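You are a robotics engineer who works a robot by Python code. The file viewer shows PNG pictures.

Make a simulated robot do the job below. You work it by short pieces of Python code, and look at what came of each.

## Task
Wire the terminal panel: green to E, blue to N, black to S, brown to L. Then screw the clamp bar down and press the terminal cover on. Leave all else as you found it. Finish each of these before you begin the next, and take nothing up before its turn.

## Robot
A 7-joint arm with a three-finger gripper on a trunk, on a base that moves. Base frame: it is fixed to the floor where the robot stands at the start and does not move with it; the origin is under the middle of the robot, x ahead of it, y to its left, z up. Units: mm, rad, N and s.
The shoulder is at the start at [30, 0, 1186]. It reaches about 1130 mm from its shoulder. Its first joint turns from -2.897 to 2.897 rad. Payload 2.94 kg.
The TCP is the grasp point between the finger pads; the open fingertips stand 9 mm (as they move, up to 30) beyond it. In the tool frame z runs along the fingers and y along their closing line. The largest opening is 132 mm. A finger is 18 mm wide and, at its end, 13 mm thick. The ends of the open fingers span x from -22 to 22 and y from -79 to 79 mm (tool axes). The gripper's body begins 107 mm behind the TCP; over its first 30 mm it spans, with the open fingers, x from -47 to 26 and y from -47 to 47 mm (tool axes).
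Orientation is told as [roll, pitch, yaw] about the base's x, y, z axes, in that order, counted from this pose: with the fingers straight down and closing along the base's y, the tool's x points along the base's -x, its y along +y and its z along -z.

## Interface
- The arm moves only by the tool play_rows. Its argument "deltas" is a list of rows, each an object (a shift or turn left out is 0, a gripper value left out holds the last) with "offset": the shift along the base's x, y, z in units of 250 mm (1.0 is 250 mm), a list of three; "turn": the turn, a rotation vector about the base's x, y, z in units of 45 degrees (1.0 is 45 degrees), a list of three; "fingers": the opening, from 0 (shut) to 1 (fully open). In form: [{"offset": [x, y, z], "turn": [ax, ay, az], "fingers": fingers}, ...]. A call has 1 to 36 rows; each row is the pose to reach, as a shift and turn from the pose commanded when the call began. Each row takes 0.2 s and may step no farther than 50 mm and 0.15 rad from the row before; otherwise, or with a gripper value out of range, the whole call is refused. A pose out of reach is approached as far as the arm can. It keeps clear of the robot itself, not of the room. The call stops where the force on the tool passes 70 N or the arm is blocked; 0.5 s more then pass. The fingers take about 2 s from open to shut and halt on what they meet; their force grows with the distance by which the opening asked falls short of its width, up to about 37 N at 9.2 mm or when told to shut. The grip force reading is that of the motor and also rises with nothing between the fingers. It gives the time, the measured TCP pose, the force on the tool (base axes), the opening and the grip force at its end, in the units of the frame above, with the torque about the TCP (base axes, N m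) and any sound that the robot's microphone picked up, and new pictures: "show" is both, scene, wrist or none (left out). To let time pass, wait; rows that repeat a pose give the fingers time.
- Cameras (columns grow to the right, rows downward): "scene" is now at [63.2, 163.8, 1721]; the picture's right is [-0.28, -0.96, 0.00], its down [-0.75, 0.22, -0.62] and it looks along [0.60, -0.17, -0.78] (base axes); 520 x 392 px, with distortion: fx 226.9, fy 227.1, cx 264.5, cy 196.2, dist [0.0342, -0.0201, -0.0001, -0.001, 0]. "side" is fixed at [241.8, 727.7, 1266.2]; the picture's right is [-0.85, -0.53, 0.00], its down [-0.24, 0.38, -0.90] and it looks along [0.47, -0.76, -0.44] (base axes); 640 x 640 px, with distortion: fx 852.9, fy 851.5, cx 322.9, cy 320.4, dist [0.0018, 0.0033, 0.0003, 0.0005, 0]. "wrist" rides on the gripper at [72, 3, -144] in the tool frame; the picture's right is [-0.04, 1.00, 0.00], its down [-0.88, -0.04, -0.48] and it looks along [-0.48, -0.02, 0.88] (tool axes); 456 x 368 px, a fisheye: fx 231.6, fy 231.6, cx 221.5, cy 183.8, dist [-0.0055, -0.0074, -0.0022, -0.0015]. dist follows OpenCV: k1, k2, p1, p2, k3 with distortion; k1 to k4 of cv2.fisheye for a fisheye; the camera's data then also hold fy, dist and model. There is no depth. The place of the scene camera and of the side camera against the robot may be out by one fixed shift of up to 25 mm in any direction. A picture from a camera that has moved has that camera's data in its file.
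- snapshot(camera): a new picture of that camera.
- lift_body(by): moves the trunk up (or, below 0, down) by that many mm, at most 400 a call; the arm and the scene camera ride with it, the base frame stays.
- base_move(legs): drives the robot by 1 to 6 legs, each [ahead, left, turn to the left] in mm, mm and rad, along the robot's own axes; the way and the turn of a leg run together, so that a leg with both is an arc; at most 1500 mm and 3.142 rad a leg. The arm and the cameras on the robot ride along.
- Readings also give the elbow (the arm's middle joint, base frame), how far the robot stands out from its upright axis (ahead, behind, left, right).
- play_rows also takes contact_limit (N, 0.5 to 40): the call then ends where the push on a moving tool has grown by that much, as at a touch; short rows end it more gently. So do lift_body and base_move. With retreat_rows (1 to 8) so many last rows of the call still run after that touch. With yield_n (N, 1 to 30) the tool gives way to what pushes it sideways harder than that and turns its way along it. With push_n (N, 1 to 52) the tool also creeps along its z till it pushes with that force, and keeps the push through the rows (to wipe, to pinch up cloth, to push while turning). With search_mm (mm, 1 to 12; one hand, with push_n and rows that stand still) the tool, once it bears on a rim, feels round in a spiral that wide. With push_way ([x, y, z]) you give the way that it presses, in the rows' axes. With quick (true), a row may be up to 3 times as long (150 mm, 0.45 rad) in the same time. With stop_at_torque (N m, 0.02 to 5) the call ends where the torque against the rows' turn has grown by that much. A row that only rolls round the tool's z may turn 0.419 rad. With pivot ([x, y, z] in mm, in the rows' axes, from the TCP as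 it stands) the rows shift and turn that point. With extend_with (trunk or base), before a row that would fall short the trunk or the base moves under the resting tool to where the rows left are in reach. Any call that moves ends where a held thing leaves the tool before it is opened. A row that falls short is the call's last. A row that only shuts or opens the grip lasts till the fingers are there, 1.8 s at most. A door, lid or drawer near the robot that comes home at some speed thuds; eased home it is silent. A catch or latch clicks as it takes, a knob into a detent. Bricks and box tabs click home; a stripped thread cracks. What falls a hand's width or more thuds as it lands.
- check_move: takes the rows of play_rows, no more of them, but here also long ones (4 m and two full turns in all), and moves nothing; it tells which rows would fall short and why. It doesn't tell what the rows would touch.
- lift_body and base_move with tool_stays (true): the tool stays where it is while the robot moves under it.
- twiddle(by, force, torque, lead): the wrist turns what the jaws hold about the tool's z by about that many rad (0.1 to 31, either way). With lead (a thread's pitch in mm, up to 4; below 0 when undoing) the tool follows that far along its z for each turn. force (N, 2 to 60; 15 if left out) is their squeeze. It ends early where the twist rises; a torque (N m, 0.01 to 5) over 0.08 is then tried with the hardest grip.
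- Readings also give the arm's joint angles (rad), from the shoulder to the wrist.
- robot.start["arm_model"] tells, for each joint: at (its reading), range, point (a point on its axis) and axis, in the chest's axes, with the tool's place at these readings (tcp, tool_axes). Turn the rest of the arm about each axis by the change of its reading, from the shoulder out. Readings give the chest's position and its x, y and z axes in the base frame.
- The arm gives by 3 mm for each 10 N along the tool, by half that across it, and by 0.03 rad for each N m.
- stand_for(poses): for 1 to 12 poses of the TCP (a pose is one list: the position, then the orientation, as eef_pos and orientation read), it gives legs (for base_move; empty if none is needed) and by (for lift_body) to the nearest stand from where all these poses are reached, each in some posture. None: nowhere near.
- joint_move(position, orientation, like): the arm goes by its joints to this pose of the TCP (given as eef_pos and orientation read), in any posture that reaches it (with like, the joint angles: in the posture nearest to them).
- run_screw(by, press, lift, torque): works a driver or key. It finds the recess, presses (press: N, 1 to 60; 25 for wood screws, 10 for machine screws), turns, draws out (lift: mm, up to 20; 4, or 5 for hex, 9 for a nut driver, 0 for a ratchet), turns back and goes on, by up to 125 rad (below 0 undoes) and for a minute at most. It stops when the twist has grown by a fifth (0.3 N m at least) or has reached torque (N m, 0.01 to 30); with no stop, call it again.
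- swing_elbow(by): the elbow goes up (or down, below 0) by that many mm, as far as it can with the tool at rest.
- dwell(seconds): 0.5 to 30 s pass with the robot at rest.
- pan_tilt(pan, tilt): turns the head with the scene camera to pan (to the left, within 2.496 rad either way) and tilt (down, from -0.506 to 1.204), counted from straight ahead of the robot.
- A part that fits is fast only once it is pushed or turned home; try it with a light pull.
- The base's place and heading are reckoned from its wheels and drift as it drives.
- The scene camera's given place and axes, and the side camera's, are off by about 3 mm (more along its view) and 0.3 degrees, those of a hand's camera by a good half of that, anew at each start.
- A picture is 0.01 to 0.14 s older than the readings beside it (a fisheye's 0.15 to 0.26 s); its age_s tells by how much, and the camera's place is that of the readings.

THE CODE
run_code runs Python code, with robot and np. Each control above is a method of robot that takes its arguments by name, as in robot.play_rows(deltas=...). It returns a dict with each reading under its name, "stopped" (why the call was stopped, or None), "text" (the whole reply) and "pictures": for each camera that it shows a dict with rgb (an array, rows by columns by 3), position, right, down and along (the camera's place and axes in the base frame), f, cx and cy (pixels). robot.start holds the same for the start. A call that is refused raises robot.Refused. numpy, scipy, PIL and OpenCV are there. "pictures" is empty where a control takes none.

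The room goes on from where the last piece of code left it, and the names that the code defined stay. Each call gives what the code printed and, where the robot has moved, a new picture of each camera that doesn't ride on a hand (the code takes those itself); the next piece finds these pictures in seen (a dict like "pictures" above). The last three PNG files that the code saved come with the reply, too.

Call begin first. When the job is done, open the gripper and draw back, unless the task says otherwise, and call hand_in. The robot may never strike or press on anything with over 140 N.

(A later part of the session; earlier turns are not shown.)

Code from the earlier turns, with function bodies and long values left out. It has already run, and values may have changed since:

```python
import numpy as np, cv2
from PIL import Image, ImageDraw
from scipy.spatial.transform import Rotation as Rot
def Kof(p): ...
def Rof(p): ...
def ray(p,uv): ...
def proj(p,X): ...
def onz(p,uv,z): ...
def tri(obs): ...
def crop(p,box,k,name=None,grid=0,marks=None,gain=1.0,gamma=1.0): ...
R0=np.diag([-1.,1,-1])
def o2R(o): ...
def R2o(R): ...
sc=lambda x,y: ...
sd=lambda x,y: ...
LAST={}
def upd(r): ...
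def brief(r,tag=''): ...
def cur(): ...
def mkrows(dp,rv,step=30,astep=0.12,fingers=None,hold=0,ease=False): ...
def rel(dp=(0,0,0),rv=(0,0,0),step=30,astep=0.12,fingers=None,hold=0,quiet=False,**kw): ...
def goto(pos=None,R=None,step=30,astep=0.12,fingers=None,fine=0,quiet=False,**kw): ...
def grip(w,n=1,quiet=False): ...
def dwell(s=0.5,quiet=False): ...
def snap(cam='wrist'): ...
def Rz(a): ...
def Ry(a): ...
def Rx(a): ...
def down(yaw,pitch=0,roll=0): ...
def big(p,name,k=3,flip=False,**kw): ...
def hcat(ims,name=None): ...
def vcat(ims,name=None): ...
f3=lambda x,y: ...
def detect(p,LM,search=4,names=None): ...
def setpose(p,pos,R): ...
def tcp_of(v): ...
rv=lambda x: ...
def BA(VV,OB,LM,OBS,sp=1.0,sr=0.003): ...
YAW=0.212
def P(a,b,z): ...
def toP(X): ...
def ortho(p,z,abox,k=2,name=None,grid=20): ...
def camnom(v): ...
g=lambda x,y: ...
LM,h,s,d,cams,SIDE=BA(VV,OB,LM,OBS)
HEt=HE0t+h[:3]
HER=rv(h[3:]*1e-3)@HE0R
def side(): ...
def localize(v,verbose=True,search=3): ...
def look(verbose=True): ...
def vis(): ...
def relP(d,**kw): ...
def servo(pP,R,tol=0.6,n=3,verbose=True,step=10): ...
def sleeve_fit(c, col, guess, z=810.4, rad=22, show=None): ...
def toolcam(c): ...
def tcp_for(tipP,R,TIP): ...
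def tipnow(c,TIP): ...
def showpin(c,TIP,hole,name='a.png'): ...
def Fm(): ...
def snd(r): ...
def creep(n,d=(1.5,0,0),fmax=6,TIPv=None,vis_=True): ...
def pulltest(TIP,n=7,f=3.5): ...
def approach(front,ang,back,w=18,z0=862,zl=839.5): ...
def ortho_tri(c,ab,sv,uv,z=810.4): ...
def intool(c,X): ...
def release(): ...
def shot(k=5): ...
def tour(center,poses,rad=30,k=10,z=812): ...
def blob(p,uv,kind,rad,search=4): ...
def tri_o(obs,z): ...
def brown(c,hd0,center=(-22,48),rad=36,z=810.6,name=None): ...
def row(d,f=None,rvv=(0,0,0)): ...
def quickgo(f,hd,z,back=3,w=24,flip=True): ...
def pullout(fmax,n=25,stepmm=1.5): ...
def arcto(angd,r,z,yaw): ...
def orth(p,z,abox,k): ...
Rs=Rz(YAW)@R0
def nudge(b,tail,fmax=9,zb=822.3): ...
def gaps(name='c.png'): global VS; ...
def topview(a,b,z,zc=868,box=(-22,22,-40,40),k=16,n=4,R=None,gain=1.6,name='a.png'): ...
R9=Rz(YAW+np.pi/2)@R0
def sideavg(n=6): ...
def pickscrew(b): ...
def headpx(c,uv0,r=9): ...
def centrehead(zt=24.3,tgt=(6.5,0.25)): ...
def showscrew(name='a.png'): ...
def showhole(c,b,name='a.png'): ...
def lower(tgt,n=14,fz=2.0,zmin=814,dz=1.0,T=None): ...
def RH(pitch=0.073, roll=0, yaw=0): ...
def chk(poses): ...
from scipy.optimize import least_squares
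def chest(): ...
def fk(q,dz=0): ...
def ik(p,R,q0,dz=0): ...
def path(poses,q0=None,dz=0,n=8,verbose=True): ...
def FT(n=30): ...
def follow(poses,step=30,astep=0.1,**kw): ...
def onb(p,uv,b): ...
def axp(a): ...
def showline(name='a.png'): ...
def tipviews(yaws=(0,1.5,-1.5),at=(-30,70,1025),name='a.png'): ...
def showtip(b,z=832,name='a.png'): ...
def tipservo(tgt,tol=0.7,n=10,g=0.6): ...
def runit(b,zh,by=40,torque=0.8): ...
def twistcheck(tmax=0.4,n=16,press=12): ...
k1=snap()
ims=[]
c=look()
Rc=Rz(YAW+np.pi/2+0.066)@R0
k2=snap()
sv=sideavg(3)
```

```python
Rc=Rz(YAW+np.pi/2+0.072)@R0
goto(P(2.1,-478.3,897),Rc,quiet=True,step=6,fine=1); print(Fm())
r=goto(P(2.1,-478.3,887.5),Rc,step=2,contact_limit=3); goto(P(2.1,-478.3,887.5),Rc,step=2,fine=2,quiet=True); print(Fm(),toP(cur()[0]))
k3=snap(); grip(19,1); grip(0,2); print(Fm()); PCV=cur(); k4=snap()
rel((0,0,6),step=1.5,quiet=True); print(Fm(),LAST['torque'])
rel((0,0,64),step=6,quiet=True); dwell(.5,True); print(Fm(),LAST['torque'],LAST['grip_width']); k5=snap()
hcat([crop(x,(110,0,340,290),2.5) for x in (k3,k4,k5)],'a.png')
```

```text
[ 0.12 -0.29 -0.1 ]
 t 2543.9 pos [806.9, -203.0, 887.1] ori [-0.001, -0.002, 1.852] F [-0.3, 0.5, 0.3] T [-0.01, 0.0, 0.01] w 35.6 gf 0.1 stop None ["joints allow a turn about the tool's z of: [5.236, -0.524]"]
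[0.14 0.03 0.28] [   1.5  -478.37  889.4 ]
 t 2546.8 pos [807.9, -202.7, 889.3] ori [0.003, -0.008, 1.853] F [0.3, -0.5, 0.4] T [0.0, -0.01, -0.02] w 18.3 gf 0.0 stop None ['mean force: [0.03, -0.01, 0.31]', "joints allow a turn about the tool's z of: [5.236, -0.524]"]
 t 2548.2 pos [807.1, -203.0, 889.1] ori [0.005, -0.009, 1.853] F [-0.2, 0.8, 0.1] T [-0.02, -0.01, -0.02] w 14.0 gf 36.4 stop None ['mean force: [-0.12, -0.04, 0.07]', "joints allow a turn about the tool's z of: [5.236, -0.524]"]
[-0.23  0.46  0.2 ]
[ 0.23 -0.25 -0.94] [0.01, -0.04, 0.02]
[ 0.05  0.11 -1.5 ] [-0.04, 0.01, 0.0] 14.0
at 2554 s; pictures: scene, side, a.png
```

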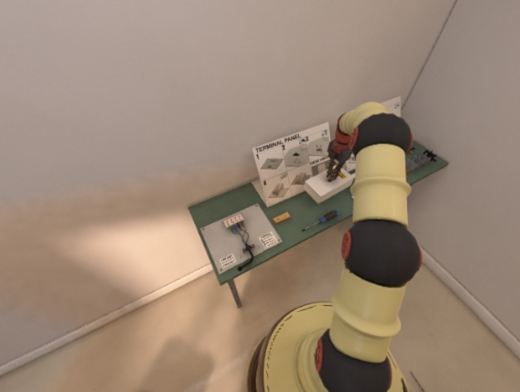

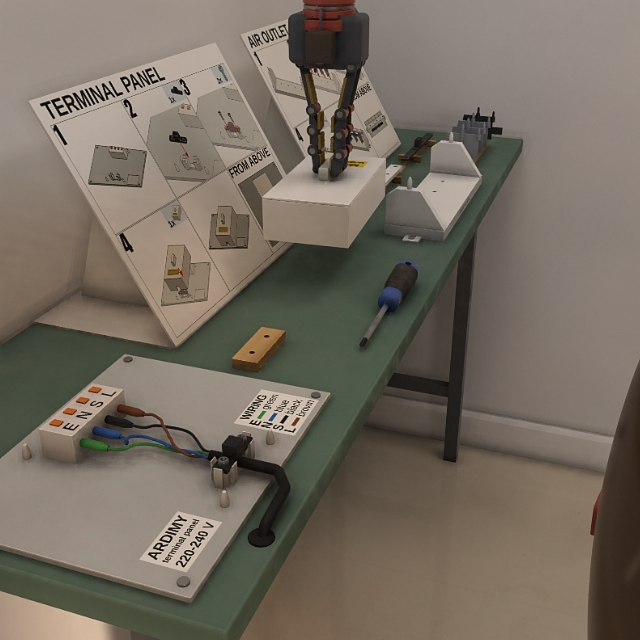

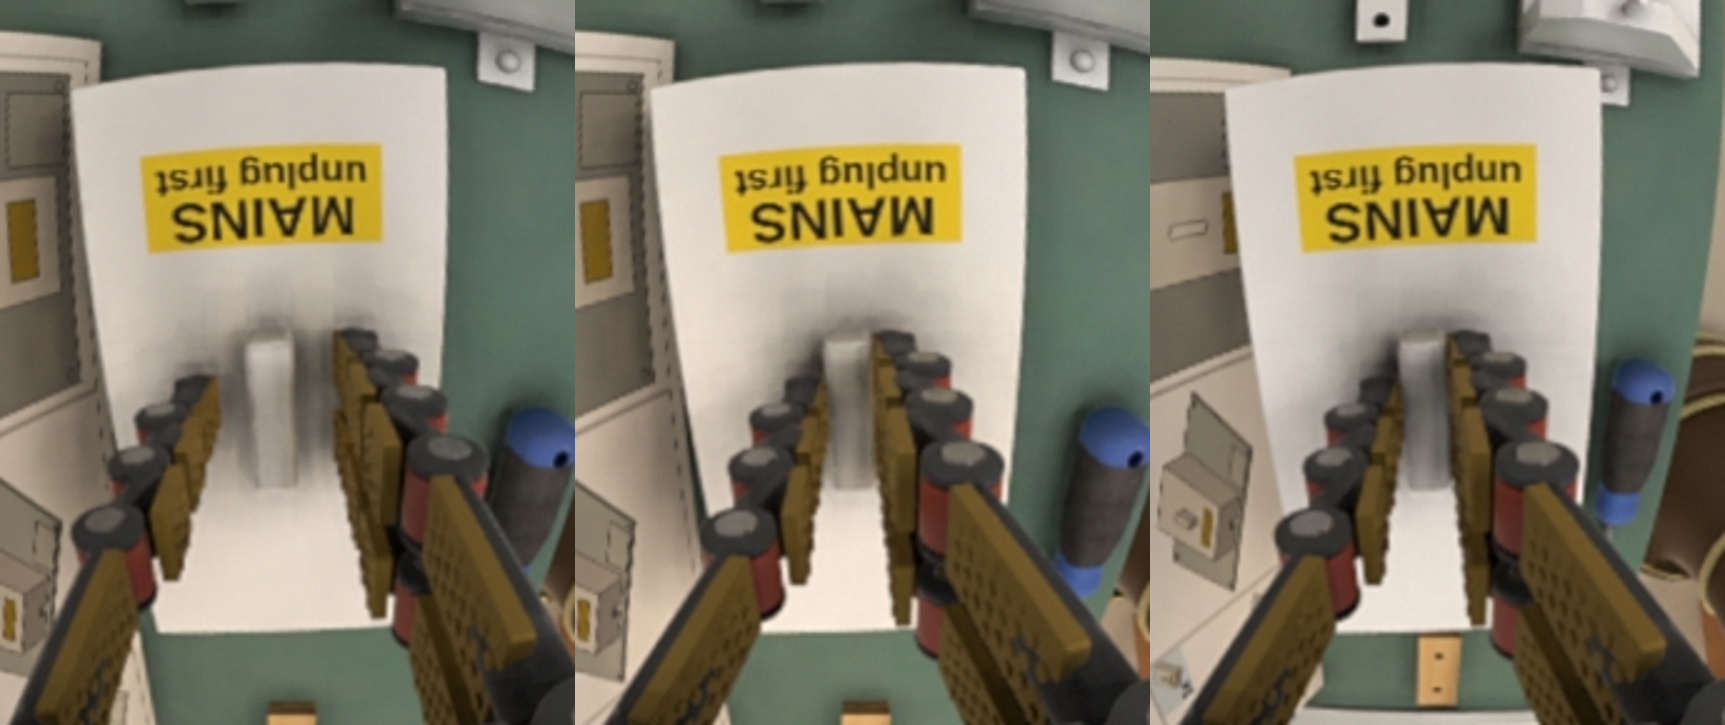

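```python
goto(P(-60,-470,965),Rc,quiet=True,step=20)
goto(P(-60,-130,965),Rc,quiet=True,step=25)
goto(P(-50,-60,965),Rs,quiet=True,step=20,astep=0.09)
goto(P(-0.5,0.3,945),Rs,quiet=True,step=15,fine=1); dwell(.6,True); print(Fm())
c=look(); sv=sideavg(4); big(c,'a.png',2)
tc=toolcam(c)
def ortho_tool(tc,z,box=(-120,120,-70,70),k=6):
    X,Y=np.meshgrid(np.arange(box[0],box[1],1/k),np.arange(box[2],box[3],1/k))
    uv=proj(tc,np.c_[X.ravel(),Y.ravel(),np.full(X.size,z)]).astype(np.float32).reshape(X.shape+(2,))
    im=Image.fromarray(cv2.remap(tc['rgb'],uv[...,0],uv[...,1],cv2.INTER_CUBIC)); d=ImageDraw.Draw(im)
    for x in range(box[0],box[1],10):
        d.text(((x-box[0])*k-6,2),str(x),fill=(255,0,0))
        for y in range(box[2],box[3],10):
            d.ellipse([(x-box[0])*k-1,(y-box[2])*k-1,(x-box[0])*k+1,(y-box[2])*k+1],fill=(255,0,0)); 
            if x==box[0]: d.text((2,(y-box[2])*k-5),str(y),fill=(255,0,0))
    return im
ortho_tool(toolcam(k5),33).save('b.png')
crop(sv,(0,290,320,520),5,'c.png',gain=1.2,grid=10)
```

```text
[-0.13  0.1  -1.  ]
loc n 2 tcp(panel) [ -0.52  -0.26 945.15] ori [-4.7 -0.3  1. ] corr [ 0.14 -0.54  1.22  0.07  0.2  -0.37] vs read [-0.24 -1.71  0.45]
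at 2567 s; pictures: scene, side, a.png, b.png, c.png
```

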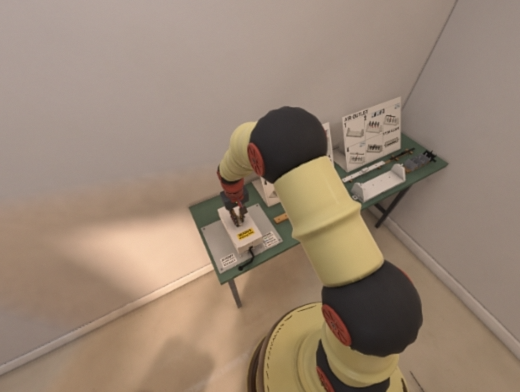

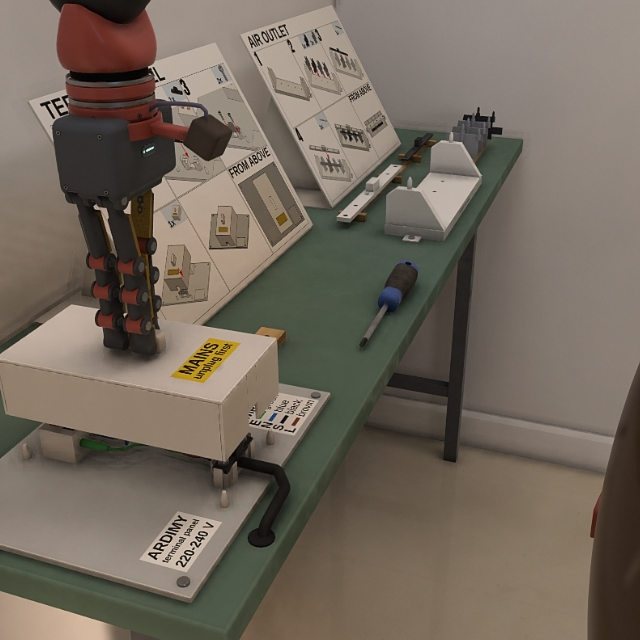

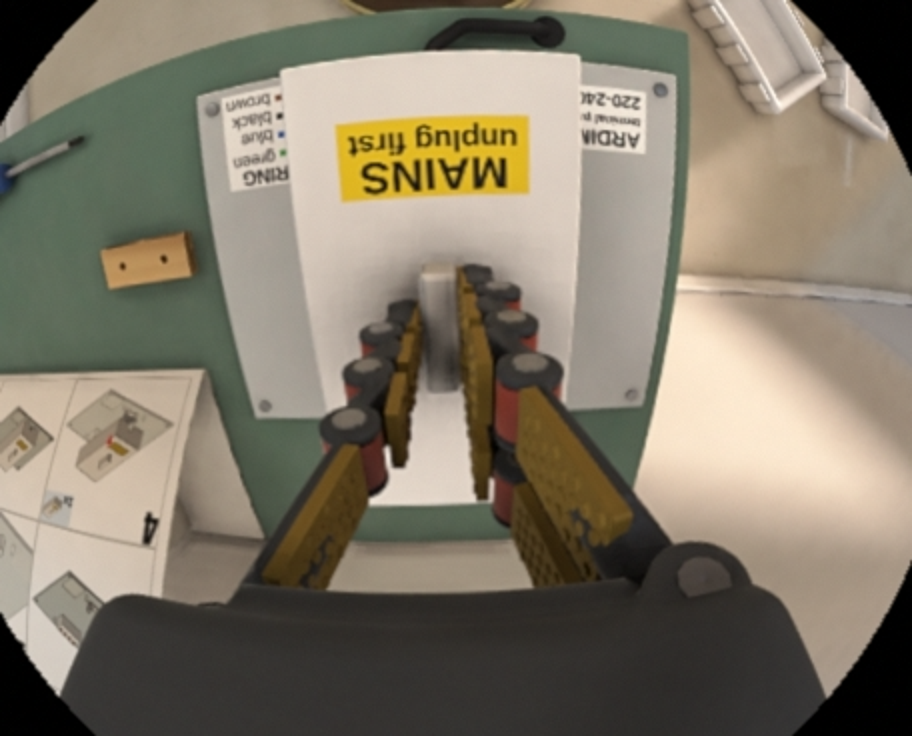

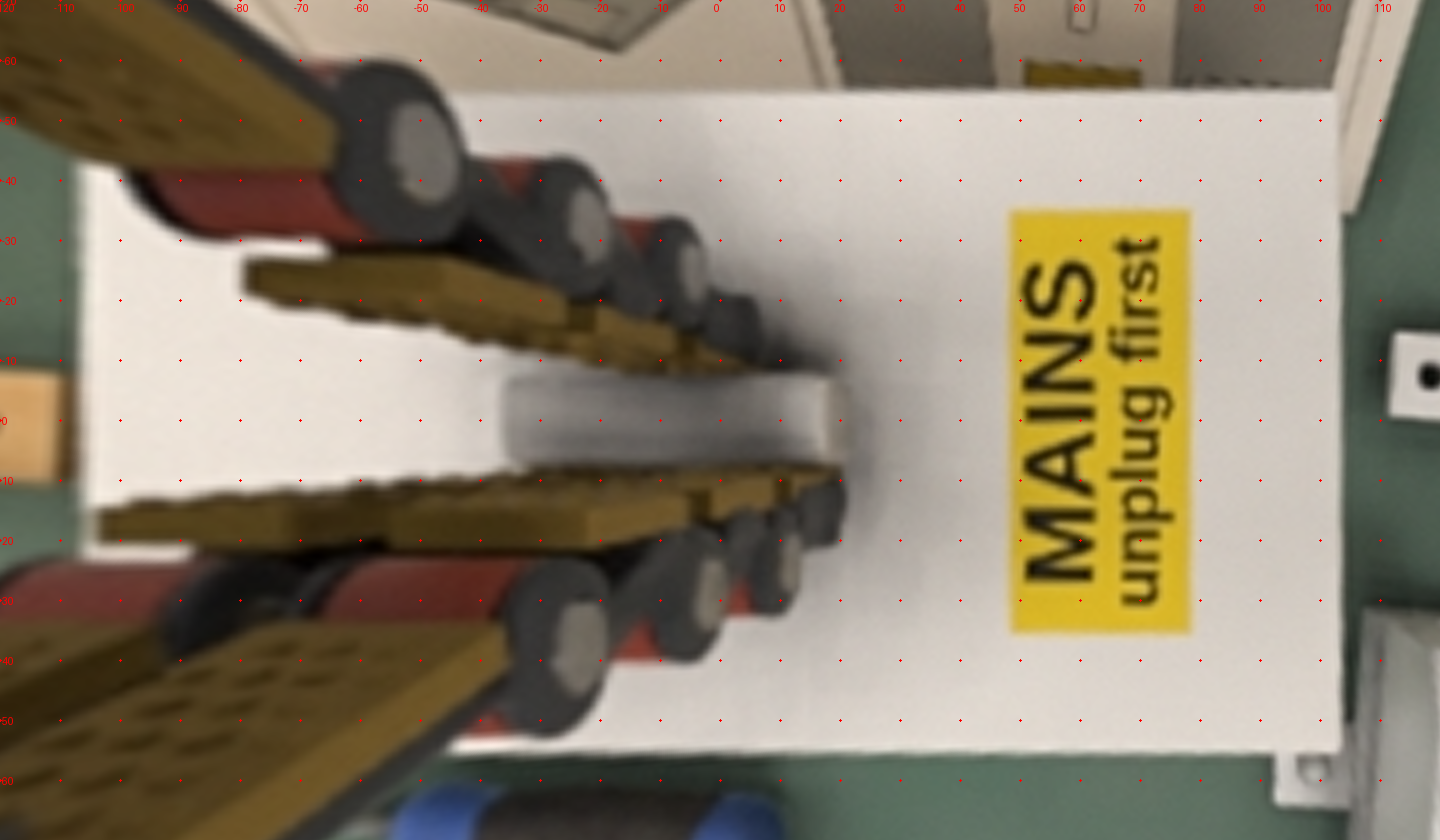

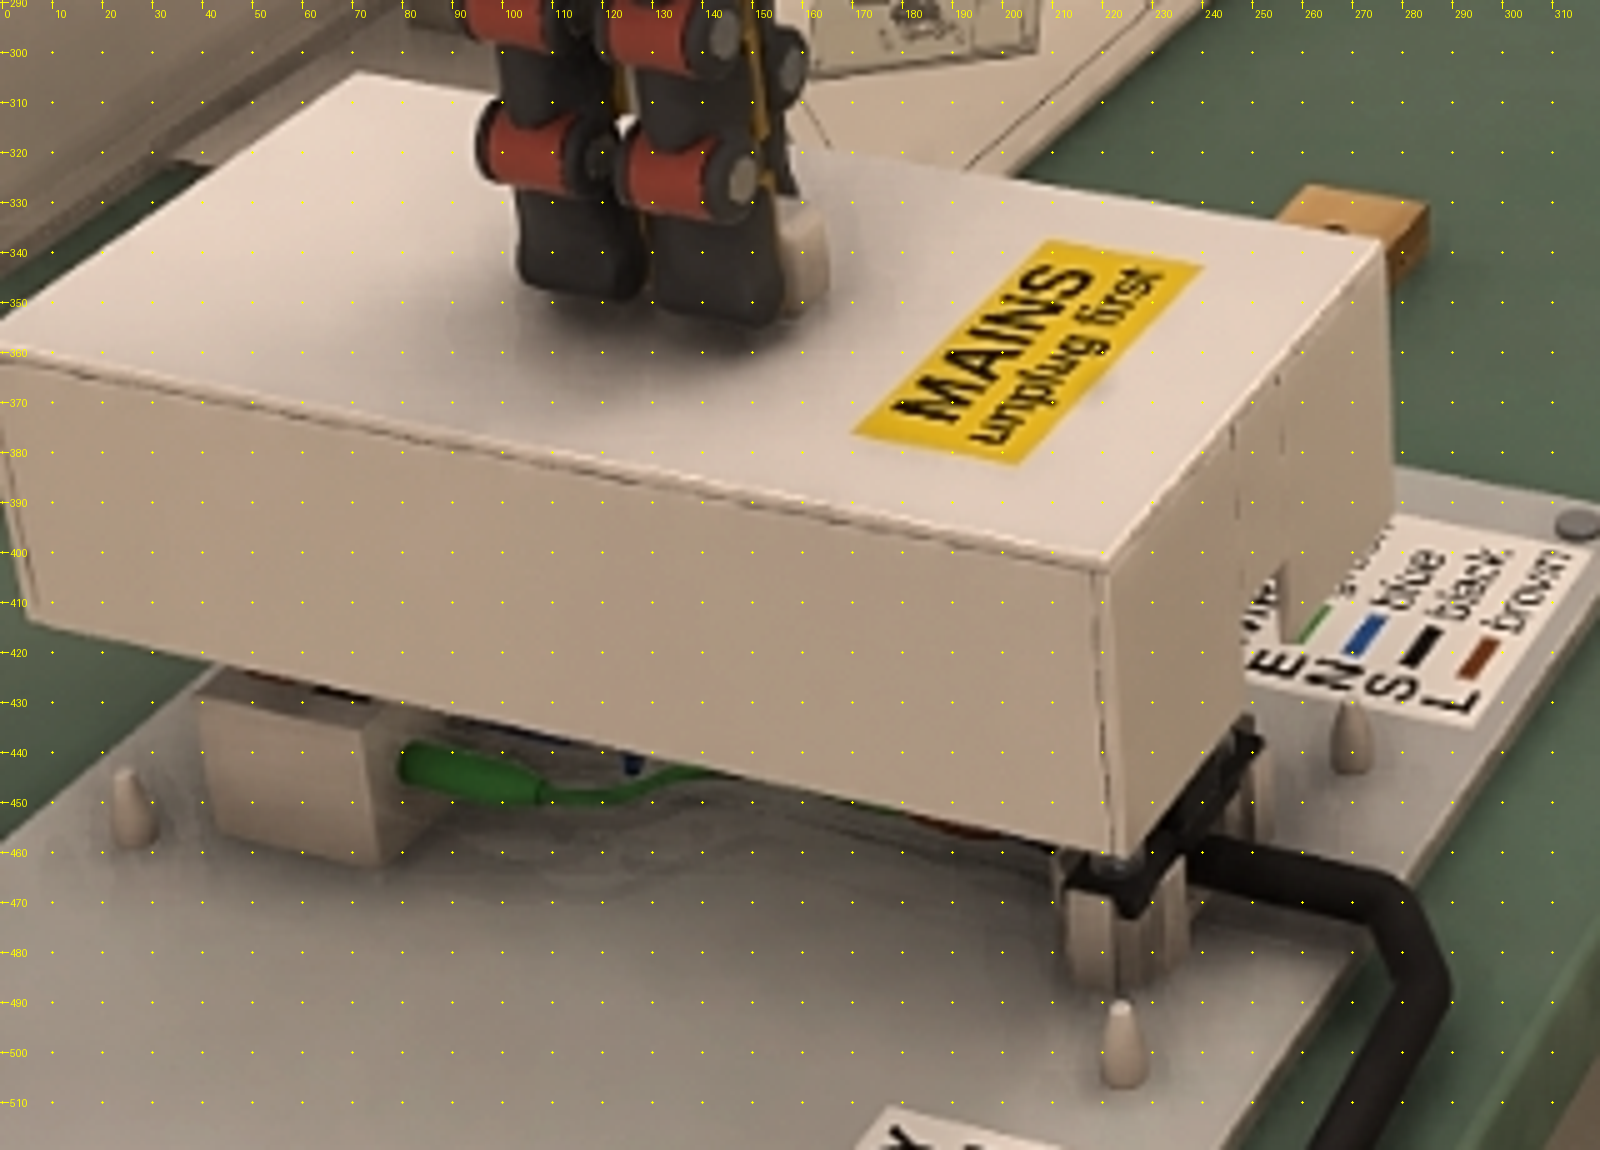

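```python
print({k:toP(v).round(1).tolist() for k,v in LM.items()}); print(c['obs'])
cor={(-1,1,1):(220.8,401.6),(-1,-1,1):(276.3,337.6),(1,-1,1):(71,304),(-1,1,0):(223.5,460.8),(1,1,0):(5.3,413.2)}
def cpts(x,keys,h=56):
    Rm=Rot.from_rotvec(x[3:6]).as_matrix()
    return np.array([P(*(x[:3]+Rm@np.array([k[0]*105,k[1]*55,k[2]*h]))) for k in keys])
def fitcover(sv,cor,x0):
    f=lambda x: np.r_[(proj(sv,cpts(x,cor.keys(),x[6]))-np.array(list(cor.values()))).ravel()/0.4,(x[6]-55.5)/1.0]
    s=least_squares(f,x0); print(s.x[:3],s.x[3:6]*1000,s.x[6],s.fun.round(1)); J=s.jac; sd=np.sqrt(np.diag(np.linalg.inv(J.T@J))); print('sd',sd[:3],sd[3:6]*1000); return s.x
x=fitcover(sv,cor,np.array([0,0,856,0,0,0,56.]))
ims=[]
for k in LM:
    X=toP(LM[k])
    if abs(X[1])>120:
        u=proj(c,LM[k]); ims.append(crop(c,(u[0]-8,u[1]-8,u[0]+8,u[1]+8),20,grid=5,marks=[u],gain=1.2))
hcat(ims,'a.png')
```

```text
{'sNL': [-108.2, 137.7, 807.6], 'sNR': [-107.6, -138.0, 805.8], 'sFR': [107.9, -138.0, 806.9], 'bE': [73.7, 30.1, 838.0], 'bN': [73.8, 10.1, 837.9], 'bS': [73.6, -9.9, 838.0], 'bL': [73.8, -29.9, 837.9], 'hE': [49.3, 30.0, 822.4], 'hN': [49.5, 9.9, 822.3], 'hS': [49.5, -10.2, 822.2], 'hL': [49.4, -30.1, 822.3], 'pL': [-83.2, 18.1, 820.4], 'pR': [-83.2, -17.9, 820.4], 'cg': [-71.3, -87.5, 806.5], 'cb': [-83.0, -87.6, 806.5], 'cr': [-106.6, -87.6, 806.5], 'sFL': [107.0, 137.6, 807.9]}
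{'sNL': array([329.65,  44.46]), 'hN': array([230.5 , 167.01])}
[  2.78  -3.37 853.86] [-1.59  6.53  1.11] 55.33123521774959 [-1.5 -0.4 -0.6  0.8  0.2 -0.3  2.3  0.3 -0.3 -0.4 -0.2]
sd [0.95 1.33 1.07] [3.81 2.74 2.62]
(v, verbose=True, search=3)
at 2567 s; pictures: a.png
```

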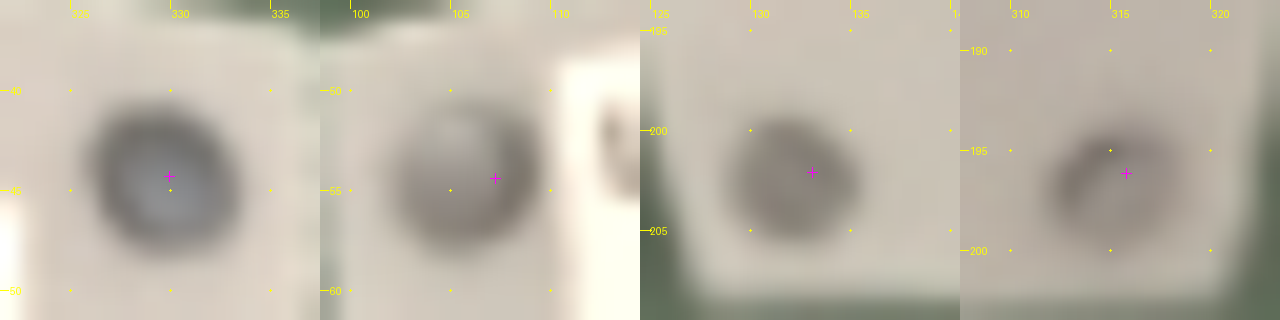

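```python
LMall=dict(LM); LM4={k:LM[k] for k in ('sNL','sNR','sFR','sFL')}
def blob(v,uv,r=3.6):
    g=v['rgb'].astype(float).mean(2); cx,cy=uv
    for _ in range(8):
        x0,y0=int(round(cx)),int(round(cy)); Y,X=np.mgrid[y0-6:y0+7,x0-6:x0+7]; sub=g[y0-6:y0+7,x0-6:x0+7]; d=np.hypot(X-cx,Y-cy)
        bg=np.median(sub[(d>r+0.3)&(d<r+1.8)]); fg=np.median(sub[d<r-1.3])
        w=np.clip((bg-sub)/(0.7*(bg-fg)),0,1)*np.clip(r+1.2-d,0,1); cx,cy=(w*X).sum()/w.sum(),(w*Y).sum()/w.sum()
    return np.array([cx,cy])
def look4(verbose=True):
    v=snap(); p,R=tcp_of(v); c0=setpose(v,p+R@HEt,R@HER); ks=list(LM4)
    o=np.array([blob(v,proj(c0,LM4[k]),3.9 if 'N' in k else 3.2) for k in ks])
    def mk(x):
        R2=Rot.from_rotvec(x[3:]*1e-3).as_matrix()@R; return setpose(v,p+x[:3]+R2@HEt,R2@HER),p+x[:3],R2
    s=least_squares(lambda x: np.r_[((proj(mk(x)[0],[LM4[k] for k in ks])-o)/0.25).ravel(),x[:3]/0.7,x[3:]/1.3],np.zeros(6),loss='soft_l1',f_scale=2)
    c,pp,RR_=mk(s.x); c['T']=(pp,RR_); c['obs']=dict(zip(ks,o))
    if verbose: print('tcp',toP(pp),'ori',(R2o(RR_)-[0,0,YAW])*1e3,'res px',(s.fun[:8]*.25).round(1),'vs read',toP(pp)-toP(p))
    return c
CB=np.array([-1.5,0.3,88.5])
c=look4(); print(c['obs']); print('cover bottom centre',tipnow(c,CB))
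goto(P(-2,0,916),Rs,quiet=True,step=5,fine=1); dwell(.6,True); print(Fm())
c=look4(); print('cover bottom centre',tipnow(c,CB))
sv=sideavg(4); p,R=c['T']
def covermarks(c): 
    p,R=c['T']; return [p+R@(CB+[i*105,j*55,-k*55.5]) for i in (-1,1) for j in (-1,1) for k in (0,1)]
crop(sv,(0,320,320,530),5,'c.png',gain=1.2,grid=10,marks=proj(sv,covermarks(c)))
```

```text
tcp [ -0.8    0.92 943.94] ori [-4.48 -0.65  1.97] res px [-0.  -0.1  0.1  0.  -0.   0.1  0.1 -0. ] vs read [-0.26  0.62  0.01]
{'sNL': array([329.63,  44.52]), 'sNR': array([105.95,  54.64]), 'sFR': array([132.14, 202.52]), 'sFL': array([315.17, 196.84])}
cover bottom centre [  0.76   0.83 855.44]
[-0.23 -0.41 -0.95]
tcp [ -2.3   -1.49 916.29] ori [ 2.21 -0.66  1.47] res px [-0.1 -0.1  0.2 -0.1 -0.1 -0.1 -0.1  0.1] vs read [-0.74 -0.44 -0.52]
cover bottom centre [ -0.75  -0.99 827.79]
at 2570 s; pictures: scene, side, c.png
```

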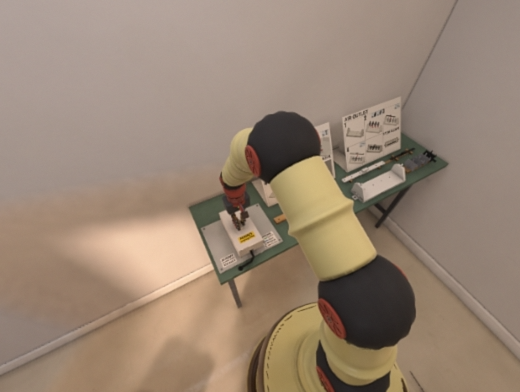

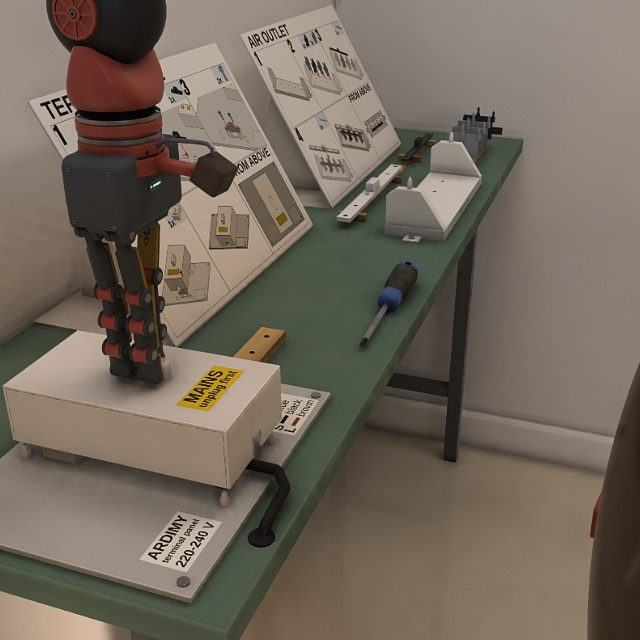

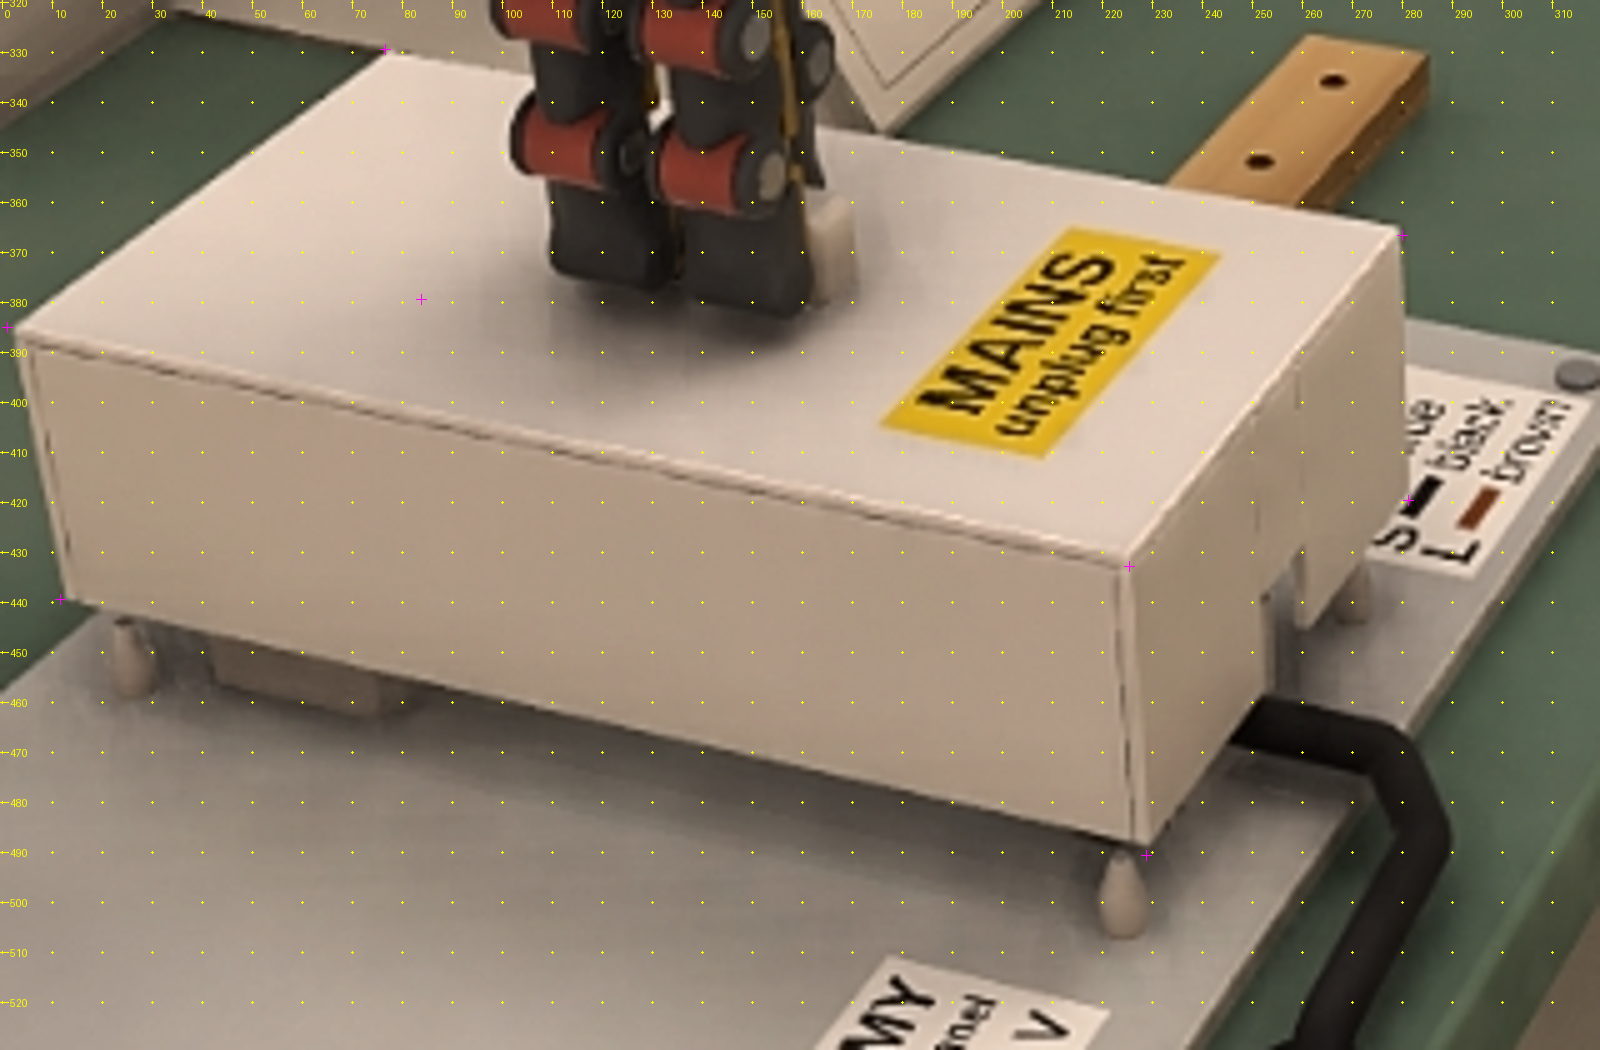

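```python
CB=np.array([-1.6,0.3,88.5]); Rcv=Rz(YAW+0.003)@Ry(-0.0065)@R0
def covstep(dz,g=0.6):
    c=look4(False); p,R=c['T']; tp=tipnow(c,CB); e=np.array([-0.5,0.3])-tp[:2]
    er=Rot.from_matrix(Rcv@R.T).as_rotvec()*g
    dp=Rz(YAW)@np.array([e[0]*g,e[1]*g,-dz])-np.cross(er,R@CB)
    r=rel(dp,er,quiet=True); s_=snd(r); F=Fm(); s_+=snd(LAST); c=look4(False)
    print(tipnow(c,CB),'rot',(Rot.from_matrix(c['T'][1]@Rcv.T).as_rotvec()@Rz(YAW)*1e3).round(1),'F',F,'T',(np.array(LAST['torque'])@Rz(YAW)),s_); return c,F,s_
for dz in [0,2,2]+[1.3]*18:
    c,F,s_=covstep(dz)
    if F[2]>3 or np.abs(F[:2]).max()>5 or s_: break
sv=sideavg(4); crop(sv,(0,330,320,540),5,'c.png',gain=1.2,marks=proj(sv,covermarks(c)))
```

```text
[ -1.2   -0.17 827.34] rot [ 1.8  5.9 -1.8] F [ 0.43  0.61 -1.02] T [ 0.04  0.03 -0.02] []
[ -0.71   0.18 825.63] rot [-1.8 -0.2 -1.4] F [-0.02  0.01 -1.16] T [-0.02  0.   -0.01] []
[ -0.     0.13 823.54] rot [-3.3 -1.9 -0.9] F [ 0.25  0.2  -1.21] T [-0.02 -0.01  0.01] []
[ -0.24   0.08 822.22] rot [-1.1 -1.  -0.8] F [-0.38  0.05 -1.22] T [ 0.01 -0.01 -0.02] []
[ -0.96  -0.54 821.16] rot [-3.2  0.2 -1. ] F [-0.18  0.16 -1.25] T [-0.04 -0.02  0.01] []
[ -1.1   -0.28 820.08] rot [-2.7 -0.2 -0.8] F [ 0.35 -0.01 -1.19] T [ 0.01 -0.02  0.01] []
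[ -0.79   0.69 819.13] rot [7.5 2.9 7.3] F [-0.38 -0.02 -1.09] T [ 0.01 -0.   -0.02] []
[ -1.06   0.53 817.3 ] rot [ 3.  -0.5 -0.4] F [ 0.16 -0.22 -0.99] T [-0.02  0.    0.01] []
[ -0.43   0.45 816.43] rot [ 2.1 -0.7 -1. ] F [ 0.21 -0.16 -1.  ] T [-0.04  0.01  0.02] []
[ -0.58   0.69 815.32] rot [ 3.  -1.1 -1.2] F [-0.2   0.04 -1.03] T [-0.   -0.02 -0.01] []
[ -0.64  -0.28 813.95] rot [-3.3  0.3 -2.4] F [ 1.63  0.1  -0.83] T [ 0.06 -0.14 -0.04] []
[ -0.56  -0.4  813.19] rot [-1.9 -2.4 -2.3] F [ 1.55  0.64 -0.14] T [ 0.11 -0.24 -0.04] []
[ -0.13   0.02 811.25] rot [ 2.1  0.4 -0.4] F [ 1.83  0.42 -0.8 ] T [ 0.03 -0.21 -0.2 ] []
[ -0.09   0.   810.5 ] rot [ 3.1 -4.3  1.6] F [ 2.97  0.54 -0.97] T [ 0.06 -0.29 -0.21] []
[ -0.35   0.46 808.72] rot [-0.9 -2.6 -1. ] F [ 2.72 -0.32 -0.38] T [-0.01 -0.32 -0.11] []
[  0.21   0.22 806.08] rot [ 2.9  0.2 -1. ] F [ 4.54  0.57 -2.57] T [ 0.11 -0.37 -0.1 ] ['heard: snap']
at 2588 s; pictures: scene, side, c.png
```

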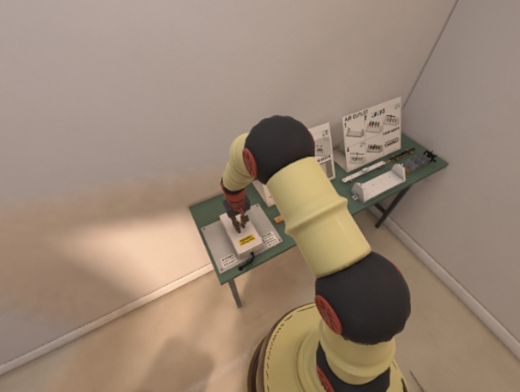

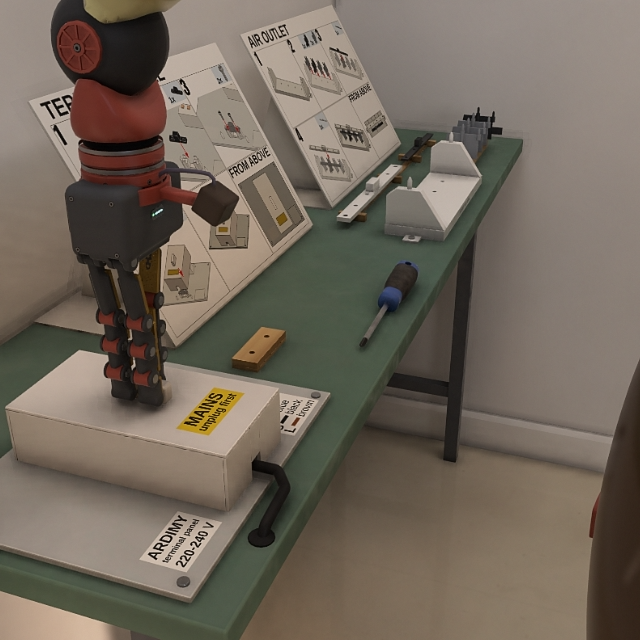

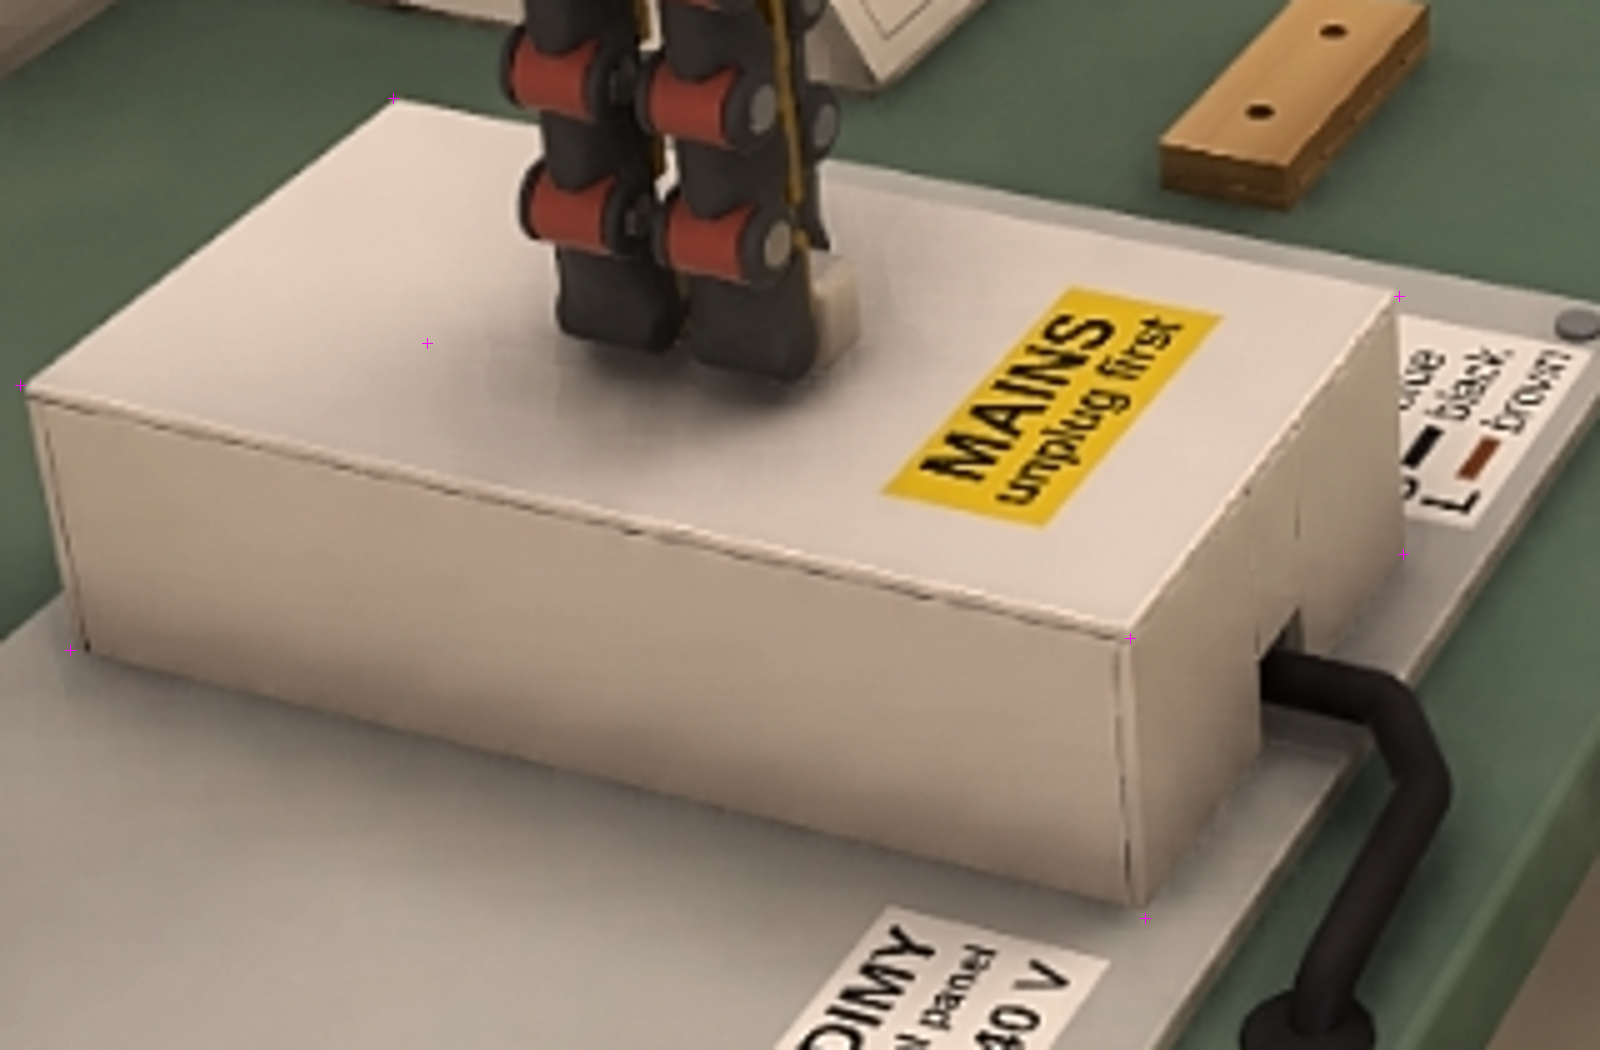

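```python
def zstep(dz,side_=True):
    F=Fm(); r=relP((F[0]*0.08 if side_ else 0,F[1]*0.08 if side_ else 0,dz),quiet=True); s_=snd(r); F=Fm(); s_+=snd(LAST); c=look4(False)
    print(tipnow(c,CB),'F',F,'w',LAST['grip_width'],s_); return F
for i in range(14):
    F=zstep(-1.3)
    if F[2]>24: break
s1=sideavg(3)
print('pull')
for i in range(16):
    F=zstep(1.5 if F[2]>4 else 0.7)
    if F[2]<-5: break
s2=sideavg(3)
print('press')
for i in range(14):
    F=zstep(-1.5)
    if F[2]>20: break
s3=sideavg(3)
vcat([crop(s,(0,440,300,520),5,gain=1.4) for s in (s1,s2,s3)],'a.png')
```

```text
[  0.21   0.21 806.04] F [4.47 0.31 1.25] w 14.0 []
[  0.07   0.12 806.1 ] F [3.79 0.72 3.2 ] w 14.0 []
[ -0.03   0.23 806.06] F [ 1.78 -2.54  9.09] w 14.0 []
[ -0.06   0.23 806.08] F [-1.09 -1.89 12.  ] w 14.0 []
[ -0.12   0.21 806.07] F [-2.06 -1.25 14.31] w 14.0 []
[ -0.25   0.22 806.21] F [-3.68  2.44 16.8 ] w 14.0 []
[ -0.28   0.26 806.18] F [-2.84  2.83 18.87] w 14.0 []
[ -0.27   0.25 806.12] F [-2.37  0.96 22.86] w 14.0 []
[ -0.3    0.24 806.17] F [-2.79  0.31 24.8 ] w 14.0 []
pull
[ -0.29   0.24 806.16] F [-2.51  0.78 22.97] w 14.0 []
[ -0.29   0.23 806.19] F [-1.48  0.58 18.37] w 14.0 []
[ -0.3    0.23 806.18] F [-0.77 -1.94 16.16] w 14.0 []
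[ -0.31   0.21 806.17] F [ 0.54 -2.75 11.43] w 14.0 []
[ -0.28   0.18 806.18] F [ 1.19 -3.09  9.21] w 14.0 []
[ -0.31   0.19 806.16] F [ 3.79 -0.19  6.17] w 14.0 []
[ -0.27   0.2  806.17] F [ 3.84 -1.98  1.65] w 14.0 []
[ -0.28   0.18 806.18] F [ 4.94 -2.47 -0.75] w 14.0 []
[ -0.26   0.14 806.16] F [ 3.31 -1.63 -2.72] w 14.0 []
[ -0.3    0.19 806.19] F [ 5.01  1.62 -4.93] w 14.0 []
[ -0.29   0.18 806.19] F [ 3.88  3.41 -7.02] w 14.0 []
press
[ -0.3    0.23 806.14] F [ 2.44  1.82 -4.43] w 14.0 []
[ -0.42   0.23 806.21] F [-2.38  1.06 -1.22] w 14.0 []
[ -0.49   0.24 806.14] F [-3.97  1.14  1.28] w 14.0 []
[ -0.51   0.22 806.13] F [-1.57  2.51  3.22] w 14.0 []
[ -0.51   0.22 806.17] F [-3.65  0.02  7.43] w 14.0 []
[ -0.54   0.21 806.18] F [-2.46  0.54 12.04] w 14.0 []
[ -0.49   0.26 806.12] F [-4.59 -1.57 14.41] w 14.0 []
[ -0.47   0.21 806.14] F [-5.51 -2.68 16.66] w 14.0 []
[ -0.47   0.2  806.11] F [-6.4   0.01 21.21] w 14.0 []
at 2627 s; pictures: scene, side, a.png
```

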